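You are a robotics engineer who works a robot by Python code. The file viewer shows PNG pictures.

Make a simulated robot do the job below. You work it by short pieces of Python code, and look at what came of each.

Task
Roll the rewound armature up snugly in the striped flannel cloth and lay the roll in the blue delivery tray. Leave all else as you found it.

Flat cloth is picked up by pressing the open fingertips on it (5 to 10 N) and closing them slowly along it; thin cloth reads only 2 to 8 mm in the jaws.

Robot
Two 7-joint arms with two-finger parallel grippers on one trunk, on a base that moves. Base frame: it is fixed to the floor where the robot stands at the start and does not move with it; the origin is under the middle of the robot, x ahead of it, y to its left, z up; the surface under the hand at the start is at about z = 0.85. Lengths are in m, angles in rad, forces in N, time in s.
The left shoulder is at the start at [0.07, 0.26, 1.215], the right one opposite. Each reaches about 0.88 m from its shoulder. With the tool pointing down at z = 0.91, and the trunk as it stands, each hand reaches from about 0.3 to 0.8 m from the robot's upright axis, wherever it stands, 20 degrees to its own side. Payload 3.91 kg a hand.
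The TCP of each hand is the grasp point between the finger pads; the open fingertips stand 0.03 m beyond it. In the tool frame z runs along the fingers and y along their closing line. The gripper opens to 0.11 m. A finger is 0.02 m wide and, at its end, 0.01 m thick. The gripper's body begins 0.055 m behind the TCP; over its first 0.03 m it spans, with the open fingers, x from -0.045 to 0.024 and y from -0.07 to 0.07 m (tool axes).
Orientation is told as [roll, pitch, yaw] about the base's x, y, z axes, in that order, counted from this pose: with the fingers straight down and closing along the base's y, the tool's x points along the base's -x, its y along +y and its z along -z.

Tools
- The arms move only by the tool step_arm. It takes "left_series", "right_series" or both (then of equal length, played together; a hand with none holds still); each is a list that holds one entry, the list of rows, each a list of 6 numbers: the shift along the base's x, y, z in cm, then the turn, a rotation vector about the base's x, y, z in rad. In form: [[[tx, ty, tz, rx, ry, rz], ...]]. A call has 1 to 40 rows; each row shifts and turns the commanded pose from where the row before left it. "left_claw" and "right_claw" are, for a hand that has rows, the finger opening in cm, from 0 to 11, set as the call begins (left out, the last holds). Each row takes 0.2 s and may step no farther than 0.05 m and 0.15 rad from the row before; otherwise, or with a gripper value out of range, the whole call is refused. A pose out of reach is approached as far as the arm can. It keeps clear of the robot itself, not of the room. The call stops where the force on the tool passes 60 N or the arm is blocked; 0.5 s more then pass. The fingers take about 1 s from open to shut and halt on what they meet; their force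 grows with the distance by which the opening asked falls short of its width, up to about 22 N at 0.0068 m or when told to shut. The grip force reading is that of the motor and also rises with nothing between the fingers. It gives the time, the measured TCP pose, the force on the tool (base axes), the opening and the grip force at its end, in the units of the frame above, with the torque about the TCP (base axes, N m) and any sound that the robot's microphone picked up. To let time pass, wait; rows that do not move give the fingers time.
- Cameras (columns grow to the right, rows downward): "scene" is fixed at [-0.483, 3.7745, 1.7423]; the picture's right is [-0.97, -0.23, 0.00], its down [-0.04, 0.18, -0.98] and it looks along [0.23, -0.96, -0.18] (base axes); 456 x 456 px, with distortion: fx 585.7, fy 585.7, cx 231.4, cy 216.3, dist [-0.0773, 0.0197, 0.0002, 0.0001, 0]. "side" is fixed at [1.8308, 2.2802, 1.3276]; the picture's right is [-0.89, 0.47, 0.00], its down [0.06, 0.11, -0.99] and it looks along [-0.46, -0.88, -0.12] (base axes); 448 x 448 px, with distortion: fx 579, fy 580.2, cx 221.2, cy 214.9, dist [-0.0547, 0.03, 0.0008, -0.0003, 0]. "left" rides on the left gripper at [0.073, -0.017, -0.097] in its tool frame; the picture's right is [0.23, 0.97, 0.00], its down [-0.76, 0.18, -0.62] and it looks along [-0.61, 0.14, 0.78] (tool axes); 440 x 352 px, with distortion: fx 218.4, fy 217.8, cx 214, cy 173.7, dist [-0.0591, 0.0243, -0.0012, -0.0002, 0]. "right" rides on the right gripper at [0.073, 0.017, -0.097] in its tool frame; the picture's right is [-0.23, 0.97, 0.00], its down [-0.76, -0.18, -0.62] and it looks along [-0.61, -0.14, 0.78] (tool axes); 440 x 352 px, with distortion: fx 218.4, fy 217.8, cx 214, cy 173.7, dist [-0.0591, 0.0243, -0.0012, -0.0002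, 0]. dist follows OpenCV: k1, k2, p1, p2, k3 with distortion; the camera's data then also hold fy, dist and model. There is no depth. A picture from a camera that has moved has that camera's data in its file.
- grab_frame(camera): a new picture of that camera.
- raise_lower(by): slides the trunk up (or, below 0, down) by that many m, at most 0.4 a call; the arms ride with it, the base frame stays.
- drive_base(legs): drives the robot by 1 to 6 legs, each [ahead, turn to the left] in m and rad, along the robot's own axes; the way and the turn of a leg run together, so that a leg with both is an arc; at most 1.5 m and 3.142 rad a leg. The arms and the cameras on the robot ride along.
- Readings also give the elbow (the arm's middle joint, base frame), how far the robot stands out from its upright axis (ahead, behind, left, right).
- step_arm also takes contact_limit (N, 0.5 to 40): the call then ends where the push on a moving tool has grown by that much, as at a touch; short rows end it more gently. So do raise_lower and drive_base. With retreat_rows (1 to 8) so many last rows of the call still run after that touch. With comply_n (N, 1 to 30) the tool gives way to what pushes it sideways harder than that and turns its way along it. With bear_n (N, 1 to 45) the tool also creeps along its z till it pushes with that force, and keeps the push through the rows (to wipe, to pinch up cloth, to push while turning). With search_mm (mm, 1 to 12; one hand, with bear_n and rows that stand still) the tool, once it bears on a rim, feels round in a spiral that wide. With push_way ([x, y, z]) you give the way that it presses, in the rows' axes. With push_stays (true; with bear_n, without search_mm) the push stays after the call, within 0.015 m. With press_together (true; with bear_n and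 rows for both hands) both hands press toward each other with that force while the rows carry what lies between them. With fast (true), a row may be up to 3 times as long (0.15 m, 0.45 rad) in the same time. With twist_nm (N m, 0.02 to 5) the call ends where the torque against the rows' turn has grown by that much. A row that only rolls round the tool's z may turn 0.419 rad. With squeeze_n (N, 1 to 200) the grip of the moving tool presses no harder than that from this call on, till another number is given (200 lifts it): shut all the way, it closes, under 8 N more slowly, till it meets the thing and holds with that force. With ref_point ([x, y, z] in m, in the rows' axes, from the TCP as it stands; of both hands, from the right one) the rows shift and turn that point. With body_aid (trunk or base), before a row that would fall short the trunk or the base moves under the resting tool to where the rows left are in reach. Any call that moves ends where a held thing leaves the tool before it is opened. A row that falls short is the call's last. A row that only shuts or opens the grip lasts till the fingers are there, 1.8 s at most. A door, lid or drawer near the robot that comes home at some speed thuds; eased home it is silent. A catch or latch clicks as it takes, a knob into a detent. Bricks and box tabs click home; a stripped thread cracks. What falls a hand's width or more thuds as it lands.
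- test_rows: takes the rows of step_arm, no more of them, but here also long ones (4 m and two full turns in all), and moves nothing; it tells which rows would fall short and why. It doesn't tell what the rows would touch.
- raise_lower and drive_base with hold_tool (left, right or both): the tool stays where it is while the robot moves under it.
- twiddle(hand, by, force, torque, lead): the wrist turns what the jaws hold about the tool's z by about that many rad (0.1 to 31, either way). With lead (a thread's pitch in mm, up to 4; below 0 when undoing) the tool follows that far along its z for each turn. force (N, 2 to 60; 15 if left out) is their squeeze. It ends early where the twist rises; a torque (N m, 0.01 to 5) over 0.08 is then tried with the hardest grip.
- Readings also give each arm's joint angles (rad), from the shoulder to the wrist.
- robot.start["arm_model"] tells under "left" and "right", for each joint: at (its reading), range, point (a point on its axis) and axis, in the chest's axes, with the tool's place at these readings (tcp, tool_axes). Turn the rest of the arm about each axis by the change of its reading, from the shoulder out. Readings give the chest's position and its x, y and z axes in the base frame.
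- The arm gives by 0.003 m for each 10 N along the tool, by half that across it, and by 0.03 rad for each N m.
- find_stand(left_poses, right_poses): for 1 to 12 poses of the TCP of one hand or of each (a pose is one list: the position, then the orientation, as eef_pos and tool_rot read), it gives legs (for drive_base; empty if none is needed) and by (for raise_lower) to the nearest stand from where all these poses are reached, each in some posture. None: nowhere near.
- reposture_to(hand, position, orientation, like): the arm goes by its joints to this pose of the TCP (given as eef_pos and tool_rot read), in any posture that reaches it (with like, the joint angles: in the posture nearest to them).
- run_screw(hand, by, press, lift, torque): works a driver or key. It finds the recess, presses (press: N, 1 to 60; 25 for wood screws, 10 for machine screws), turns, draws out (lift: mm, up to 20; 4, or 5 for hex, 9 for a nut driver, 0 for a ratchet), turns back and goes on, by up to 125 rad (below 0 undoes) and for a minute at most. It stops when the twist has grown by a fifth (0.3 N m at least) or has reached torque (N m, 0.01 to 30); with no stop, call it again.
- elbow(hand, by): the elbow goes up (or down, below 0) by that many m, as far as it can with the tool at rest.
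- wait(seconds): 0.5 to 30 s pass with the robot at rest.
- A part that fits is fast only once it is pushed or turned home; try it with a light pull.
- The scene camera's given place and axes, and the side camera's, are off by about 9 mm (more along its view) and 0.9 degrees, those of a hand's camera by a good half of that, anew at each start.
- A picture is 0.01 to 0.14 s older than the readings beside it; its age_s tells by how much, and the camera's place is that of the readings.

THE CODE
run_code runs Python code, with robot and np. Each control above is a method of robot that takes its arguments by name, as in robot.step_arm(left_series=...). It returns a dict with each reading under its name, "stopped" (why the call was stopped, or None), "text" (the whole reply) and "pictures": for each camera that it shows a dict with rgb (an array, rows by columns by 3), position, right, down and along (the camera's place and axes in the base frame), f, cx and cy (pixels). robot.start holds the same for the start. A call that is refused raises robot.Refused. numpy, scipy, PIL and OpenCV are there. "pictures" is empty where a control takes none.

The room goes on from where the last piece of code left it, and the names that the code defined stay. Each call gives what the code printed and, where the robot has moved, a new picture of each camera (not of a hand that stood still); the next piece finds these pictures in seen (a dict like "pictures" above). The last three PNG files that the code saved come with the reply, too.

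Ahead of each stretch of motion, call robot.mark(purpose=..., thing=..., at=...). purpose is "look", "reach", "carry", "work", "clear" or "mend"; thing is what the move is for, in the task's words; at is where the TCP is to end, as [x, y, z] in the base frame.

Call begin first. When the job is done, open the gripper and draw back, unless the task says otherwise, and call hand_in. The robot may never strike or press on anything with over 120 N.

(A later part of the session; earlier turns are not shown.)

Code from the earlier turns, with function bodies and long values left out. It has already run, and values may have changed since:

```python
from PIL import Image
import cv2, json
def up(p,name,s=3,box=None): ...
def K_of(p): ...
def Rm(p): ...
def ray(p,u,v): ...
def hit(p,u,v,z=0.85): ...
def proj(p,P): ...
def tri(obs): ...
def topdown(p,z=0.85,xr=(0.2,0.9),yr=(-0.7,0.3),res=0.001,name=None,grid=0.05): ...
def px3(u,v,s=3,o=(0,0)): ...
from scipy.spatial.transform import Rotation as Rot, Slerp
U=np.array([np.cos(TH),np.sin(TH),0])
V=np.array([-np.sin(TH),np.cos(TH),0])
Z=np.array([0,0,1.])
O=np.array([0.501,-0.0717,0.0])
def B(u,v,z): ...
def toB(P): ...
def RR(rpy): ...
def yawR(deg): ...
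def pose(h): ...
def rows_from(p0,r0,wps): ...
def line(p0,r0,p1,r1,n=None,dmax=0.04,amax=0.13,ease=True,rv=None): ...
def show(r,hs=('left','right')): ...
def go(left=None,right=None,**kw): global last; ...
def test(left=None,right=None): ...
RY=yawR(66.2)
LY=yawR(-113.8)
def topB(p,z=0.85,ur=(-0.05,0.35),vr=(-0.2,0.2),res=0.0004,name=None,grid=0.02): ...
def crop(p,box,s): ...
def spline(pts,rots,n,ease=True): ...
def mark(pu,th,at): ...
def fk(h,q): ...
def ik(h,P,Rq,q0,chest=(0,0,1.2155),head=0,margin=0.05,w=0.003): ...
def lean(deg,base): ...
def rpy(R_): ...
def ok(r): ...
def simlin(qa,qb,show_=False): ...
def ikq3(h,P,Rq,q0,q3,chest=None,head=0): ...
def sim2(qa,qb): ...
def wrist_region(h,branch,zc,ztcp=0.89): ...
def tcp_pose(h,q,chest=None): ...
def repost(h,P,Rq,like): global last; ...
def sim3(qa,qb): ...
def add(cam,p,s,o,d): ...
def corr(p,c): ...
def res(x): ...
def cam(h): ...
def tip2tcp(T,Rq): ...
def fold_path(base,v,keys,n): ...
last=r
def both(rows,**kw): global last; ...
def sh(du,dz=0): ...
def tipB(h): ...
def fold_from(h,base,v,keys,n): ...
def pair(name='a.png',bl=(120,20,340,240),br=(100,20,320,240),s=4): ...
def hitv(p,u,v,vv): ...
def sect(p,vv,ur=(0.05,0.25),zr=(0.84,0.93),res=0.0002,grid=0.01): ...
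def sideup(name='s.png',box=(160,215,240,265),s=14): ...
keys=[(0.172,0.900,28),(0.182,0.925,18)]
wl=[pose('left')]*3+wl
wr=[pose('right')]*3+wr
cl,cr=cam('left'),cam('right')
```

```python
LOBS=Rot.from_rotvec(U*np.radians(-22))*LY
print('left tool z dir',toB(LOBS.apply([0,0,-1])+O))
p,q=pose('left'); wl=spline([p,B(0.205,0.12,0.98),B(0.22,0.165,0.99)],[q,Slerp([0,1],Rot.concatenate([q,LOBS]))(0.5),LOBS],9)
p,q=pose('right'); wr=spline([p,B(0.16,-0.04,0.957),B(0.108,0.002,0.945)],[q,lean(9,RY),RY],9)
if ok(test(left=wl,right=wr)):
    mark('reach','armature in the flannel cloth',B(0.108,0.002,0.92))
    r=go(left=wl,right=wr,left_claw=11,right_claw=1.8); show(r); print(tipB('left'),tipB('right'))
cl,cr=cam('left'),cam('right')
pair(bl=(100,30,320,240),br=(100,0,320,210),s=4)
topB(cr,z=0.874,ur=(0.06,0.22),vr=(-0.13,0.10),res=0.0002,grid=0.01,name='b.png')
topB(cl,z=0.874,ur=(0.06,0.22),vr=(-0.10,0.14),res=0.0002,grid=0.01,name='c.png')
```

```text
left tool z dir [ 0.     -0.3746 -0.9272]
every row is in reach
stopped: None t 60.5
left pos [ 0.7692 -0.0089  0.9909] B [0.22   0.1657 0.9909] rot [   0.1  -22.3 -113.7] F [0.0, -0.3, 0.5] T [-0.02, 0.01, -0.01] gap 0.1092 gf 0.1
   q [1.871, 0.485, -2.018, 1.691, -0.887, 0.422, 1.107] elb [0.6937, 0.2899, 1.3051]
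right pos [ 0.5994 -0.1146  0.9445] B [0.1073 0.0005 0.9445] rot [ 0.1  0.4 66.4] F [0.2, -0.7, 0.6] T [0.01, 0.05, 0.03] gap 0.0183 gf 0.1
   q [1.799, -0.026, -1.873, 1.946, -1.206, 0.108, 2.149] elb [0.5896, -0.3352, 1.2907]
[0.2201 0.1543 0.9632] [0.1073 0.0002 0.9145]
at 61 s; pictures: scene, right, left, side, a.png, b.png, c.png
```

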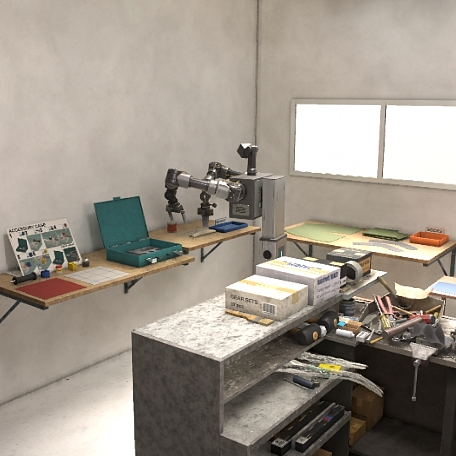

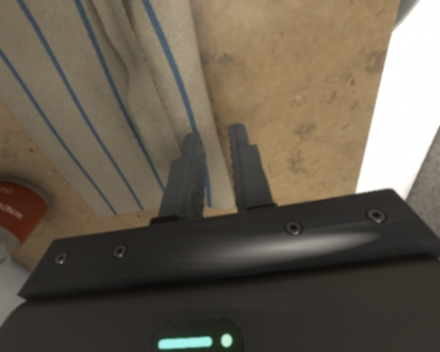

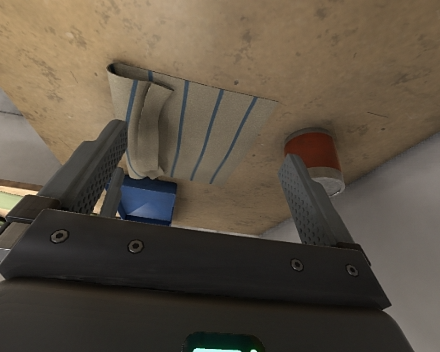

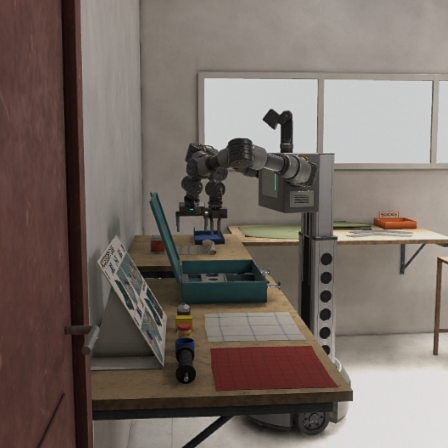

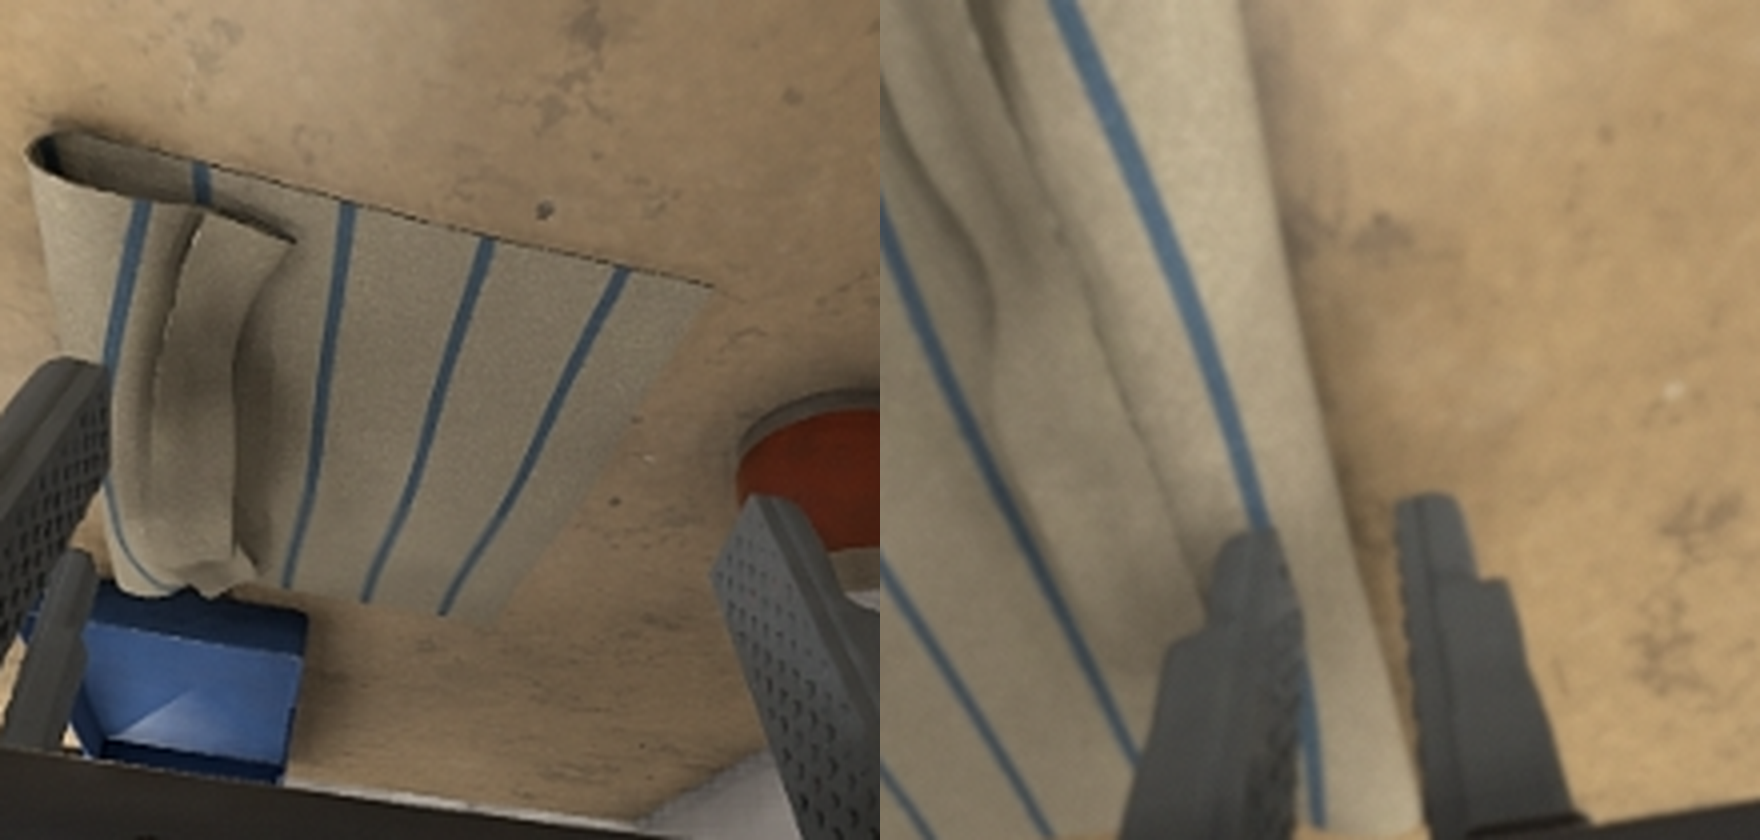

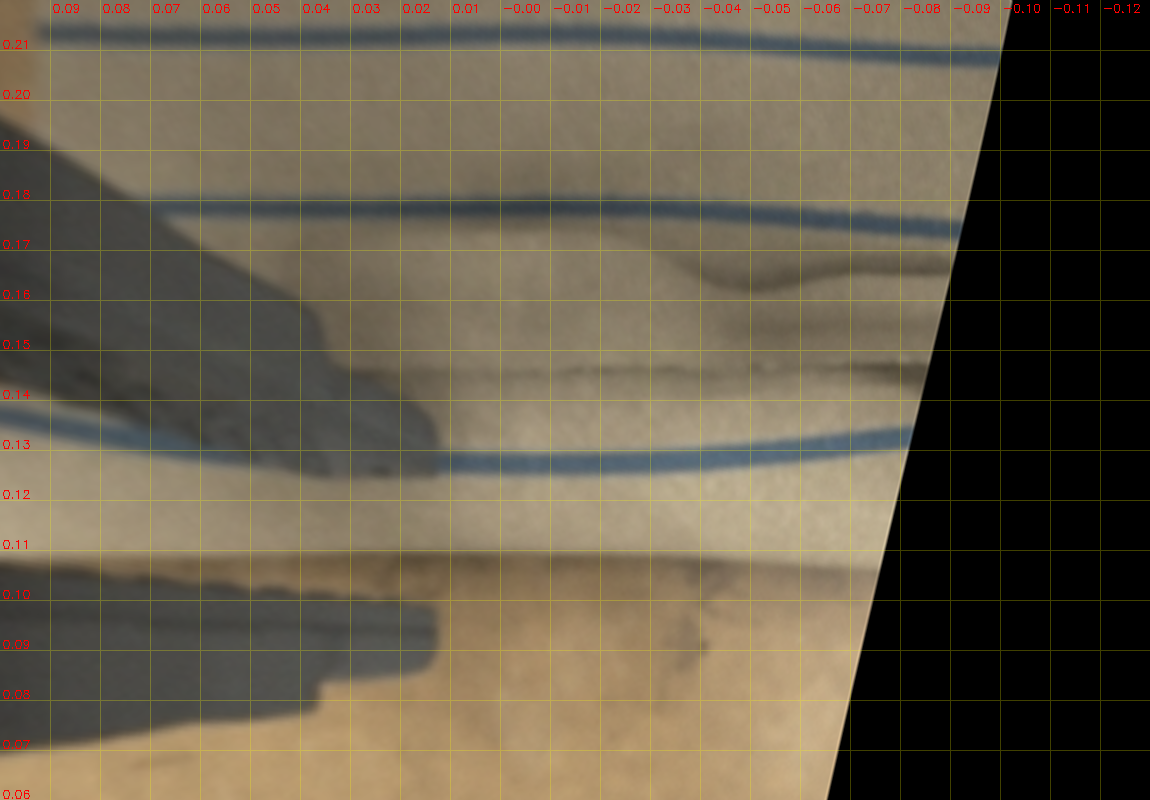

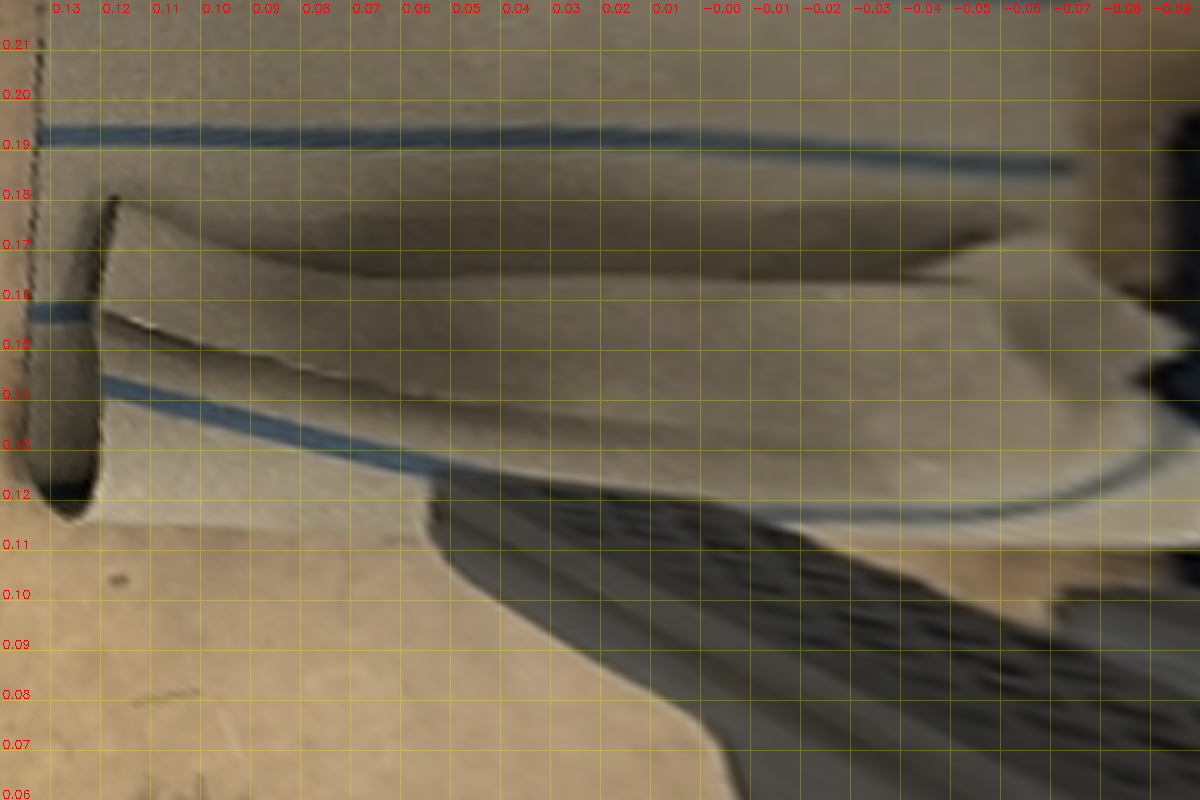

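```python
def stroke_model(c0,Rr,g,ph0=-35,ph1=15,rho=0.004,zc=None):
    zc=0.851+Rr if zc is None else zc
    a=g/2; b=a+0.01-rho; segs=[]; th=0; out=[]
    def emit(phi,px,pz): 
        c=c0+Rr*th; out.append((c+Rr*np.sin(phi)-px,zc+Rr*np.cos(phi)-pz,c,th))
    N=40
    p0=np.radians(ph0)
    for ph in np.linspace(p0,0,N):
        th=(ph-p0)*(1+rho/Rr); emit(ph,b-rho*np.sin(ph),rho-rho*np.cos(ph))
    t0=th
    for s in np.linspace(0,b-a,N)[1:]: th=t0+s/Rr; emit(0,b-s,0)
    t0=th; pg=np.arcsin(a/Rr)
    for ph in np.linspace(0,pg,N)[1:]: th=t0+ph; emit(ph,a,0)
    t0=th
    for ph in np.linspace(-pg,0,N)[1:]: th=t0+ph+pg; emit(ph,-a,0)
    t0=th
    for s in np.linspace(0,b-a,N)[1:]: th=t0+s/Rr; emit(0,-a-s,0)
    t0=th
    for ph in np.linspace(0,np.radians(ph1),N)[1:]:
        th=t0+ph*(1+rho/Rr); emit(ph,-b-rho*np.sin(ph),rho-rho*np.cos(ph))
    return np.array(out)
M=stroke_model(0.131,0.022,0.0183)
print(M[0],M[-1],np.degrees(M[-1,3]))
def stroke_rows(M,u0,u1,step=0.005):
    n=max(1,int(round((u1-u0)/step))); us=np.linspace(u0,u1,n+1); zs=np.interp(us,M[:,0],M[:,1])
    return [sh(a,b) for a,b in zip(np.diff(us),np.diff(zs))]
def right(rows,**kw):
    global last
    r=robot.step_arm(right_series=[rows],**kw); last=r; return r
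p,q=pose('right')
r=go(right=line(p,q,B(M[0,0],0.001,M[0,1]+0.03+0.003),RY,n=4)); show(r,['right'])
mark('work','armature in the flannel cloth',B(M[-1,0],0,0.925))
r=right([sh(0)]*3,bear_n=4); show(r,['right']); print(tipB('right'))
if abs(tipB('right')[2]-M[0,1])<0.004:
    r=right(stroke_rows(M,M[0,0],M[0,0]+0.05),bear_n=5); show(r,['right']); print(tipB('right'),np.interp(M[0,0]+0.05,M[:,0],M[:,1]),np.interp(M[0,0]+0.05,M[:,0],M[:,2]))
cl,cr=cam('left'),cam('right')
pair(bl=(100,30,320,240),br=(100,0,320,210),s=4); sideup()
```

```text
[0.1009 0.8903 0.131  0.    ] [0.2064 0.8941 0.1846 2.4347] 139.49631110465
stopped: None t 61.7
right pos [ 0.5937 -0.1115  0.9232] B [0.1009 0.001  0.9232] rot [ 0.1 -0.5 66.5] F [0.0, -0.6, -1.0] T [-0.03, 0.0, -0.03] gap 0.0183 gf 0.2
   q [1.752, -0.033, -1.895, 1.951, -1.192, 0.047, 2.157] elb [0.5943, -0.3317, 1.2769]
stopped: None t 62.7
right pos [ 0.5935 -0.1109  0.92  ] B [0.1005 0.0015 0.92  ] rot [ 0.1 -0.5 66.5] F [0.2, -0.1, -0.3] T [-0.01, 0.01, 0.0] gap 0.0183 gf 0.1
   q [1.745, -0.035, -1.899, 1.948, -1.19, 0.04, 2.154] elb [0.5926, -0.3321, 1.2717]
[0.1004 0.0017 0.89  ]
stopped: None t 65.3
right pos [ 0.6399 -0.131   0.9229] B [0.151  0.0018 0.9229] rot [-0.3 -0.4 66.2] F [-0.6, -0.3, 10.1] T [-0.1, -0.12, -0.04] gap 0.018 gf 0.2
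   q [1.751, 0.005, -1.922, 1.805, -1.185, 0.089, 1.979] elb [0.5899, -0.3503, 1.2711]
[0.1512 0.002  0.8929] 0.8947043257245031 0.15649285388975898
at 65 s; pictures: scene, right, side, a.png, s.png
```

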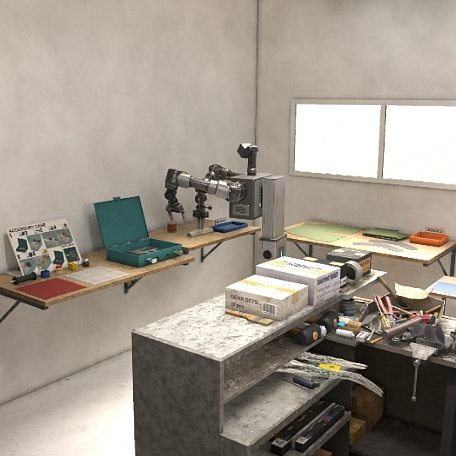

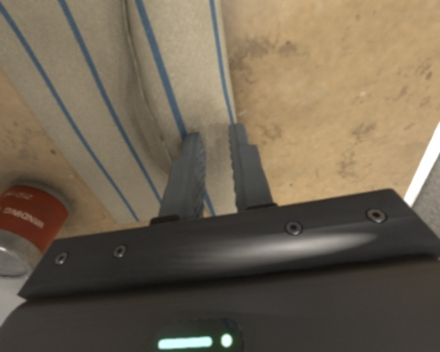

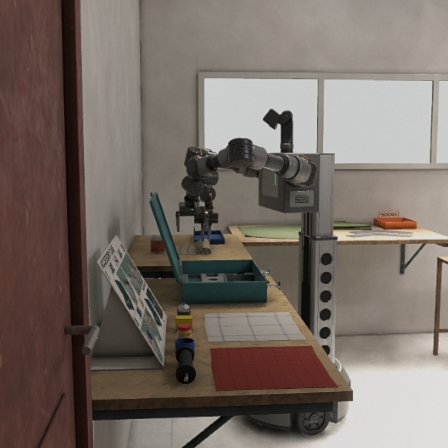

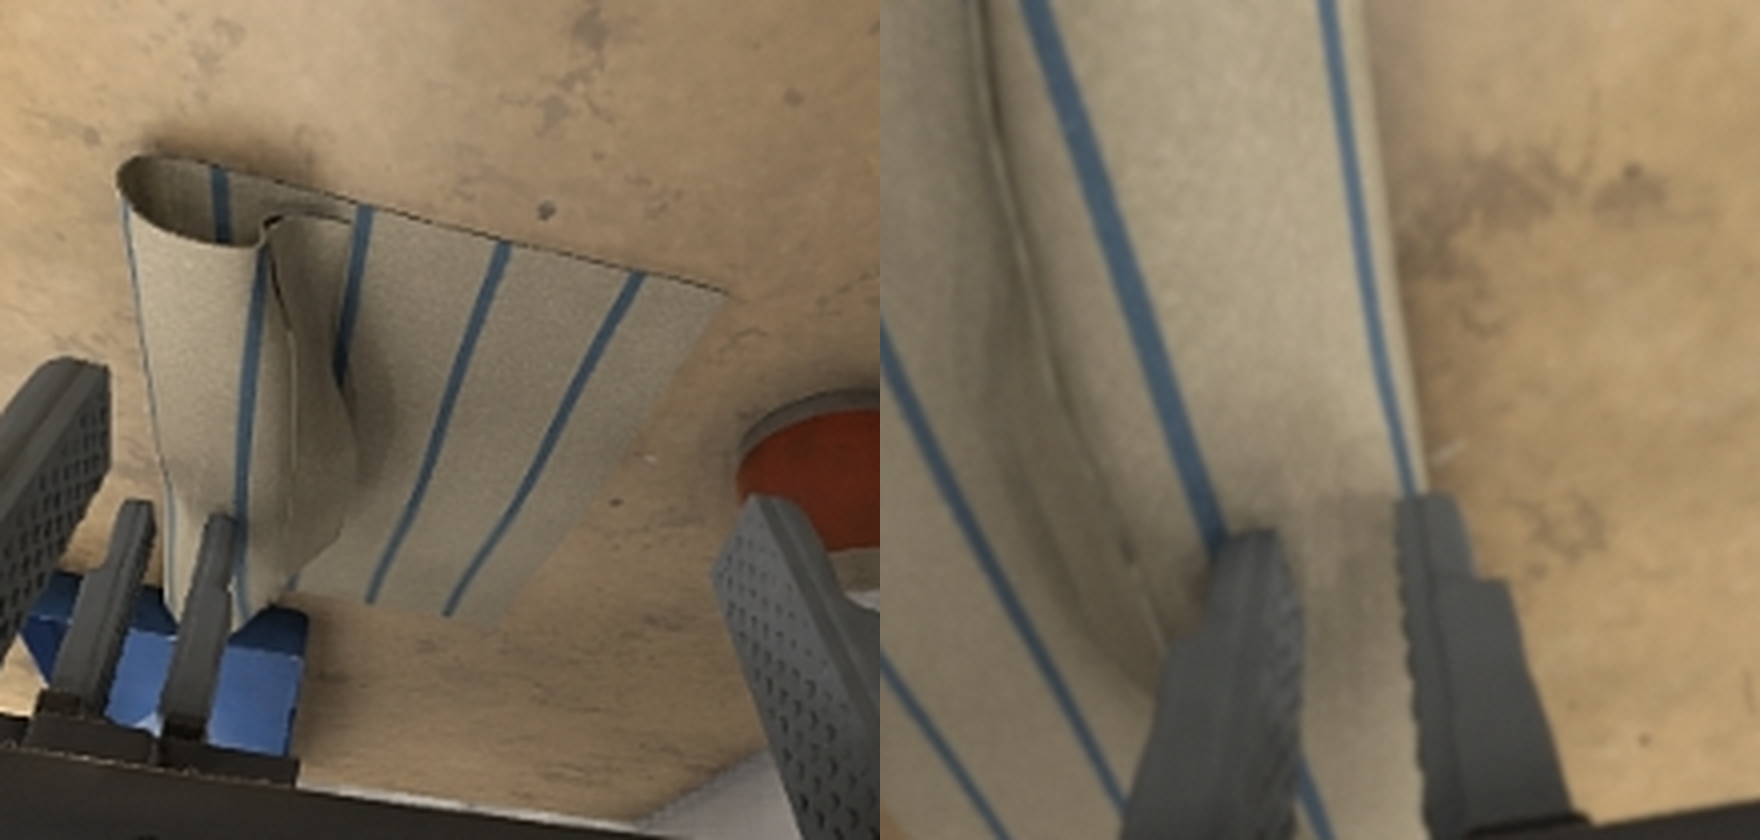

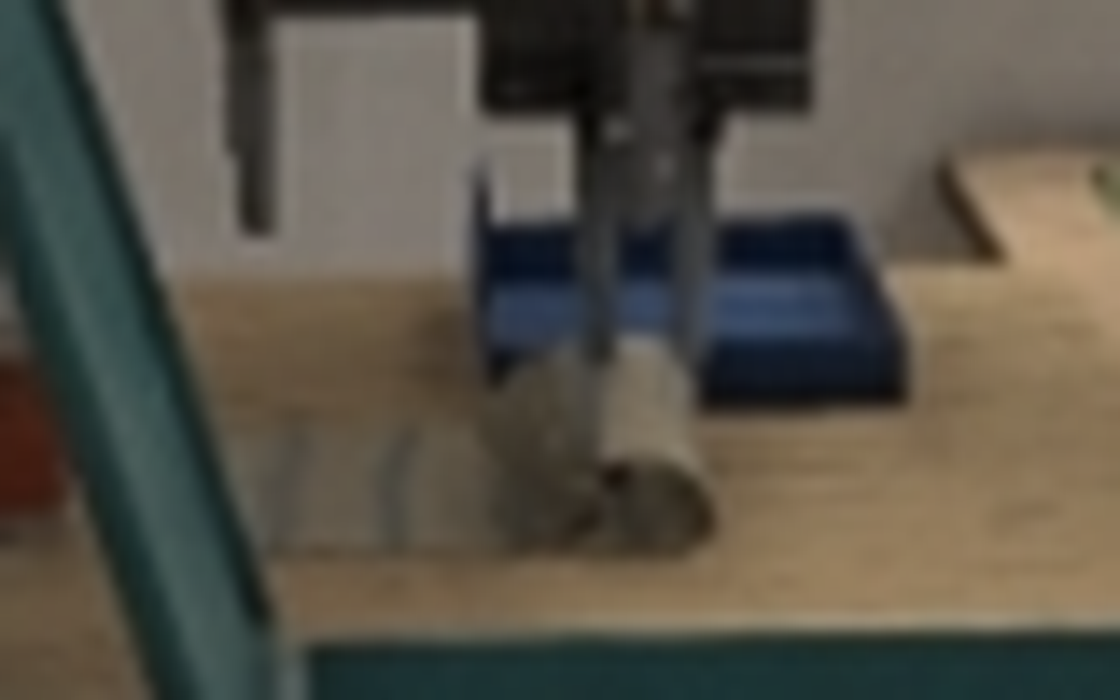

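```python
topB(cr,z=0.874,ur=(0.10,0.26),vr=(-0.13,0.10),res=0.0002,grid=0.01,name='b.png')
topB(cl,z=0.874,ur=(0.10,0.26),vr=(-0.10,0.14),res=0.0002,grid=0.01,name='c.png')
up(cl,'a.png',9,(115,55,235,200))
print(toB(cl['position']),toB(cr['position']))
print('far-left corner',toB(hit(cl,*px3(728,294,4,(100,30)),0.851)),'l5',toB(hit(cl,*px3(366,206,4,(100,30)),0.851)),'l4',toB(hit(cl,*px3(219,166,4,(100,30)),0.851)))
```

```text
[0.2027 0.275  1.0527] [ 0.1357 -0.0694  1.0213]
far-left corner [0.3026 0.1137 0.851 ] l5 [0.1958 0.1145 0.851 ] l4 [0.1561 0.1166 0.851 ]
at 65 s; pictures: b.png, c.png, a.png
```

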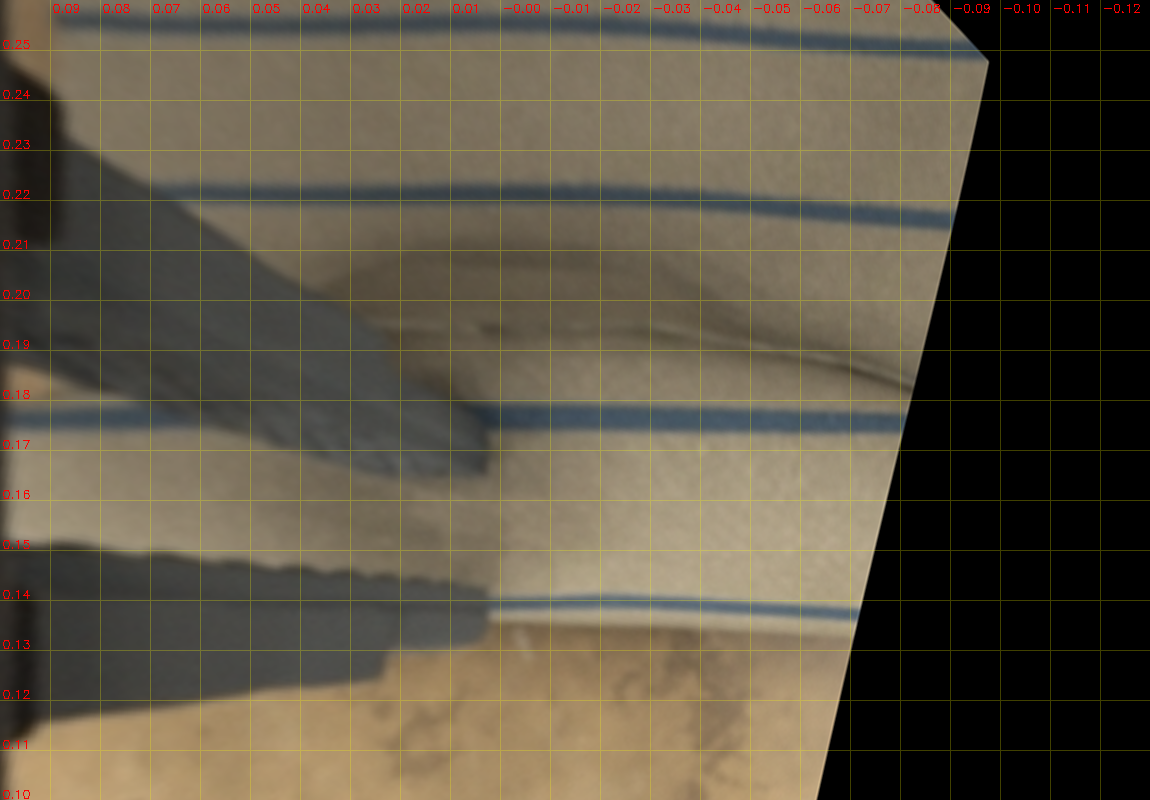

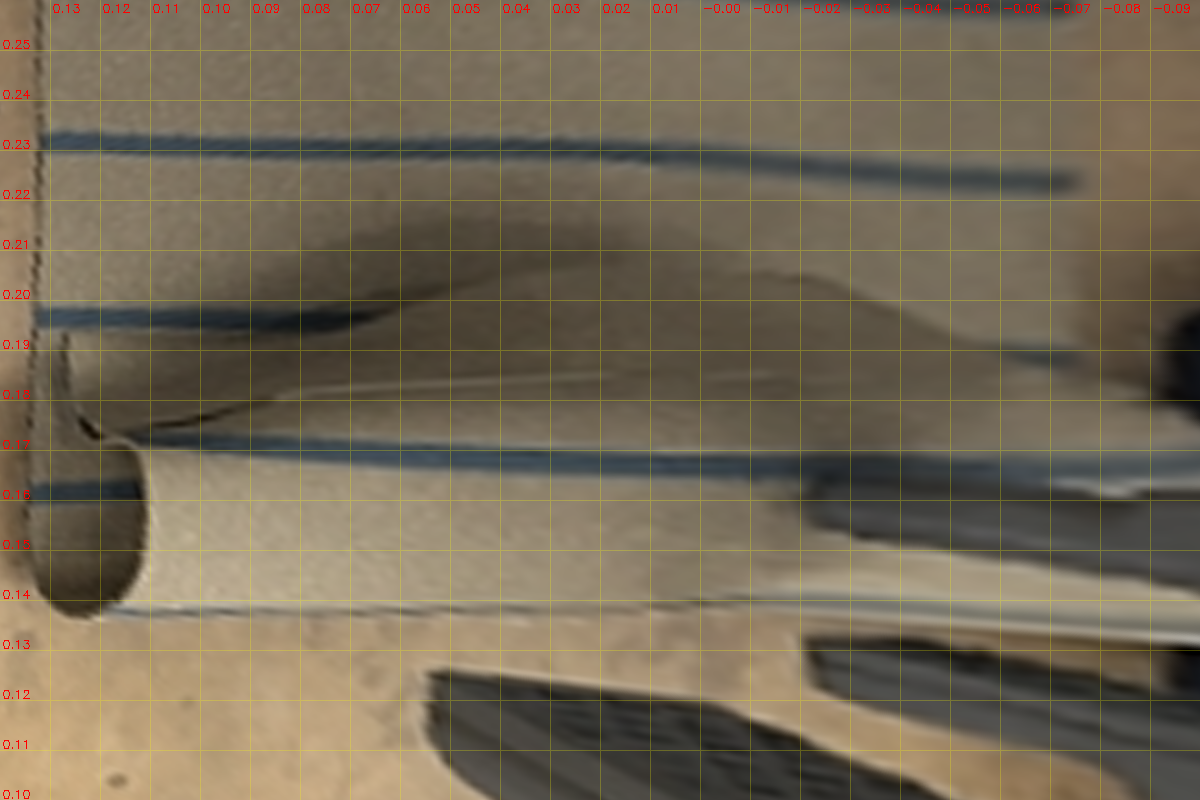

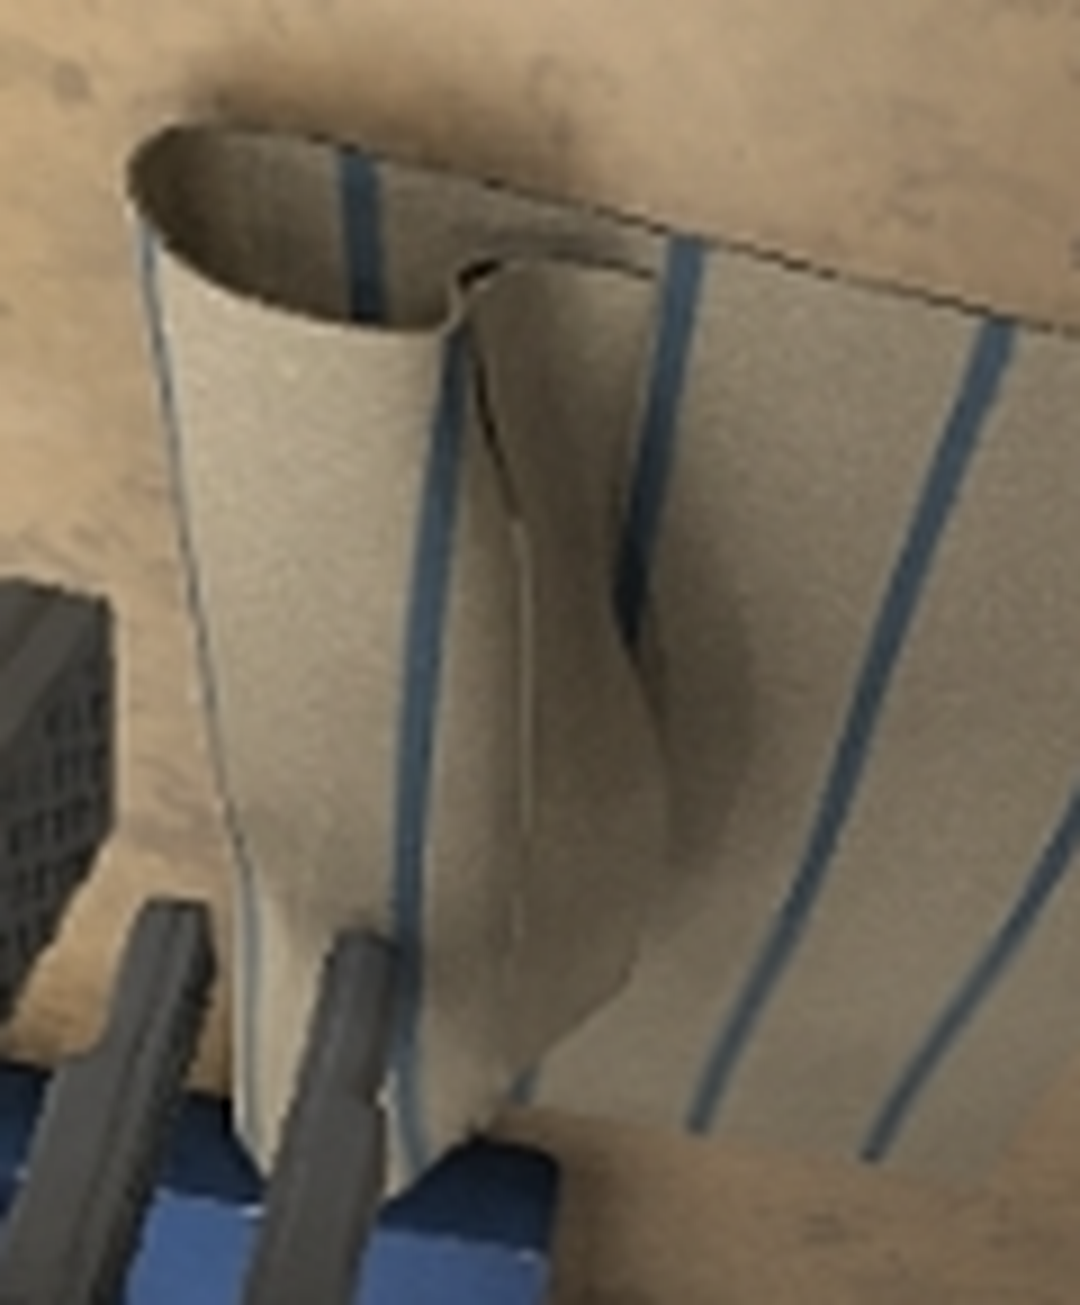

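```python
uc=tipB('right')[0]
r=right(stroke_rows(M,uc,M[-1,0]-0.002),bear_n=5); show(r,['right']); print(tipB('right'),M[-1])
cl,cr=cam('left'),cam('right')
def views(ur=(0.14,0.32)):
    a=topB(cr,z=0.874,ur=ur,vr=(-0.12,0.10),res=0.0003,grid=0.01); b=topB(cl,z=0.874,ur=ur,vr=(-0.10,0.14),res=0.0003,grid=0.01)
    Image.fromarray(np.hstack([b,a])).save('b.png')
    print('cams',toB(cl['position']),toB(cr['position']))
views(); up(cl,'a.png',7,(130,55,300,200)); sideup()
```

```text
stopped: None t 68.2
right pos [ 0.6879 -0.1538  0.9236] B [0.2041 0.0003 0.9236] rot [ 0.  -0.4 65.8] F [-0.7, -0.3, 6.6] T [-0.02, 0.06, 0.03] gap 0.0179 gf 0.4
   q [1.747, 0.024, -1.953, 1.616, -1.178, 0.161, 1.791] elb [0.5921, -0.3565, 1.2684]
[0.2041 0.0005 0.8936] [0.2064 0.8941 0.1846 2.4347]
cams [0.2027 0.275  1.0528] [ 0.1886 -0.0697  1.0213]
at 68 s; pictures: scene, right, side, b.png, a.png, s.png
```

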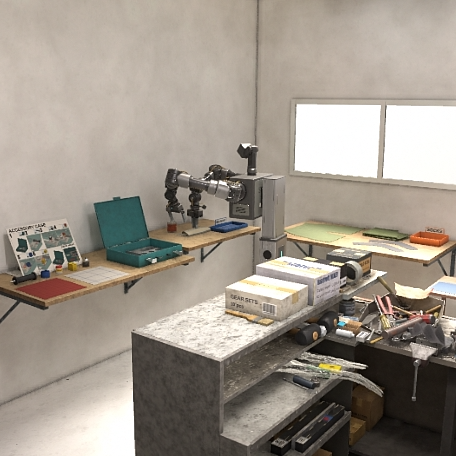

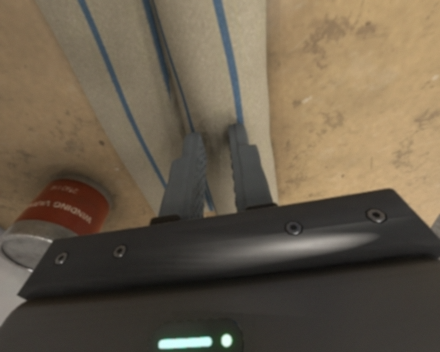

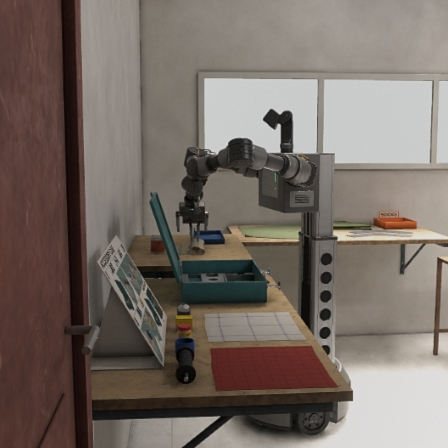

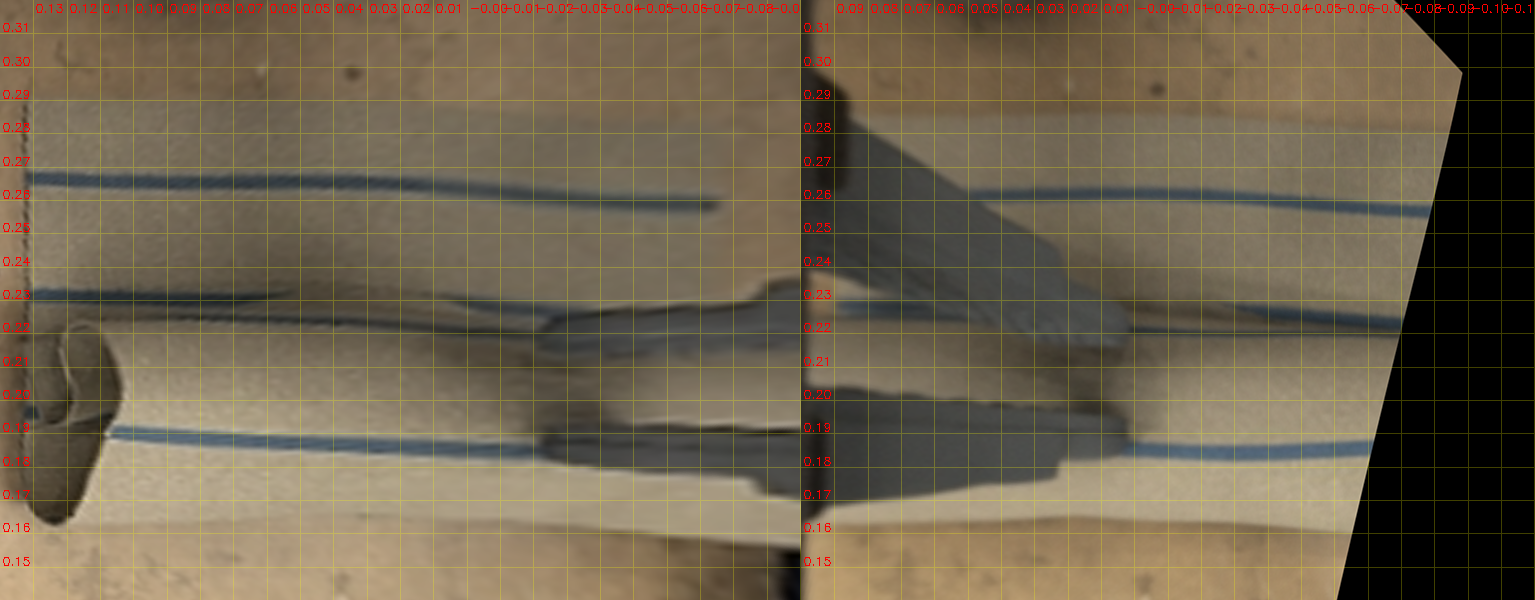

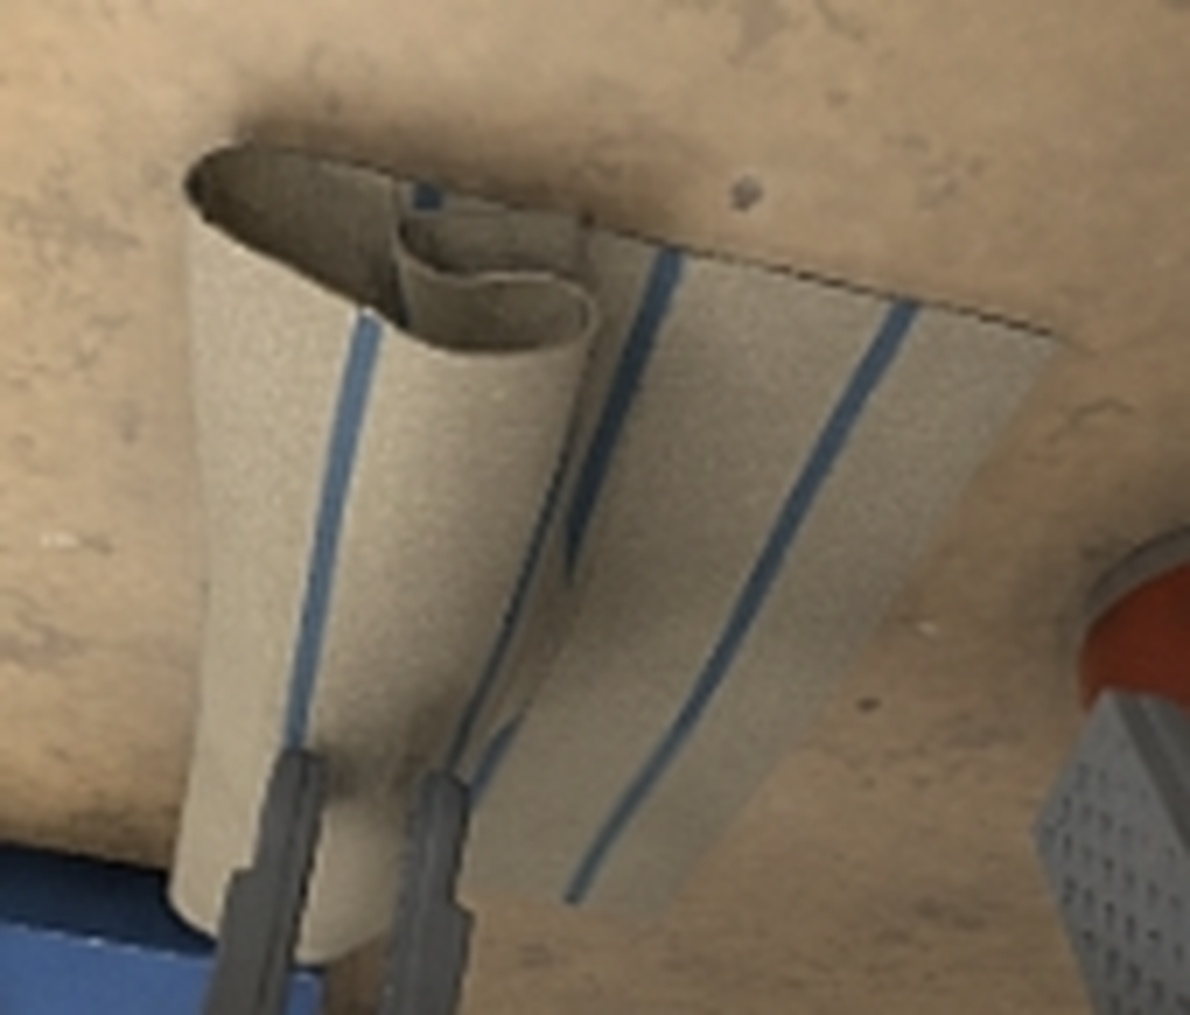

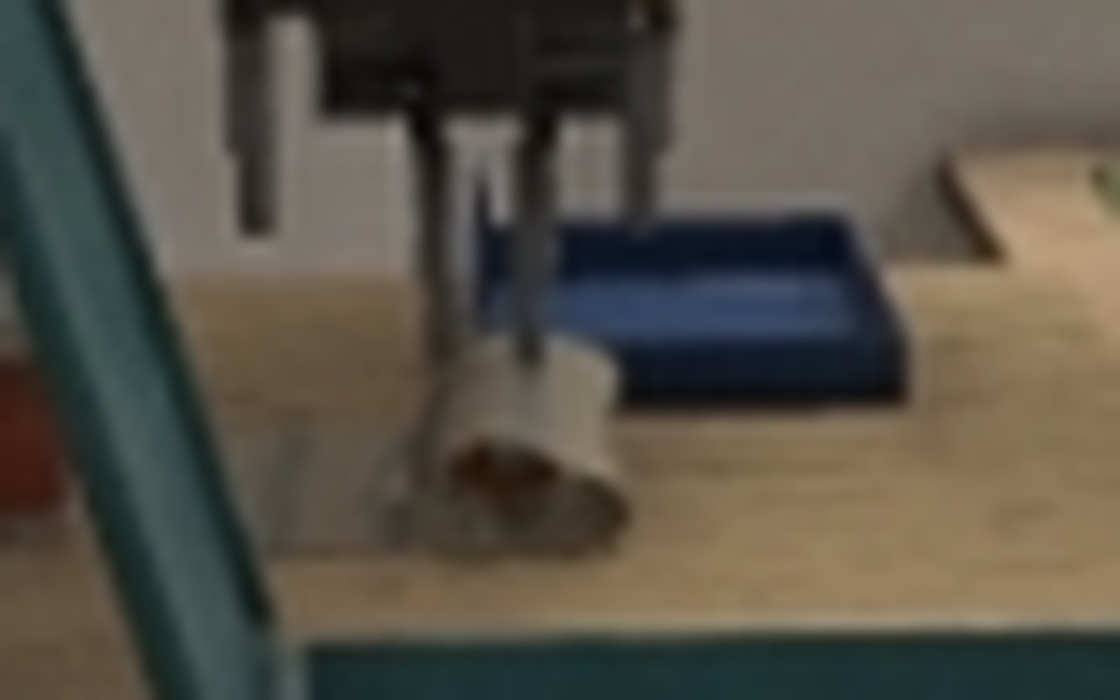

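```python
uc=tipB('right')[0]
mark('mend','armature in the flannel cloth',B(0.118,0,0.924))
r=right(stroke_rows(M,uc,0.118,step=0.006) if False else [sh(a,b) for a,b in zip(np.diff(np.linspace(uc,0.118,15)),np.diff(np.interp(np.linspace(uc,0.118,15),M[:,0],M[:,1])))],bear_n=5); show(r,['right']); print(tipB('right'))
cl,cr=cam('left'),cam('right')
views(ur=(0.09,0.27)); up(cl,'a.png',7,(100,50,270,200)); sideup()
```

```text
stopped: None t 71.6
right pos [ 0.6104 -0.119   0.9135] B [0.1192 0.0009 0.9135] rot [-0.1 -0.4 65.9] F [-0.3, -0.3, 0.5] T [-0.01, -0.01, -0.02] gap 0.0176 gf 0.0
   q [1.712, -0.012, -1.887, 1.892, -1.22, 0.033, 2.087] elb [0.5946, -0.3403, 1.2564]
[0.1192 0.0011 0.8835]
cams [0.2034 0.275  1.0526] [ 0.1033 -0.07    1.0132]
at 72 s; pictures: scene, right, side, b.png, a.png, s.png
```

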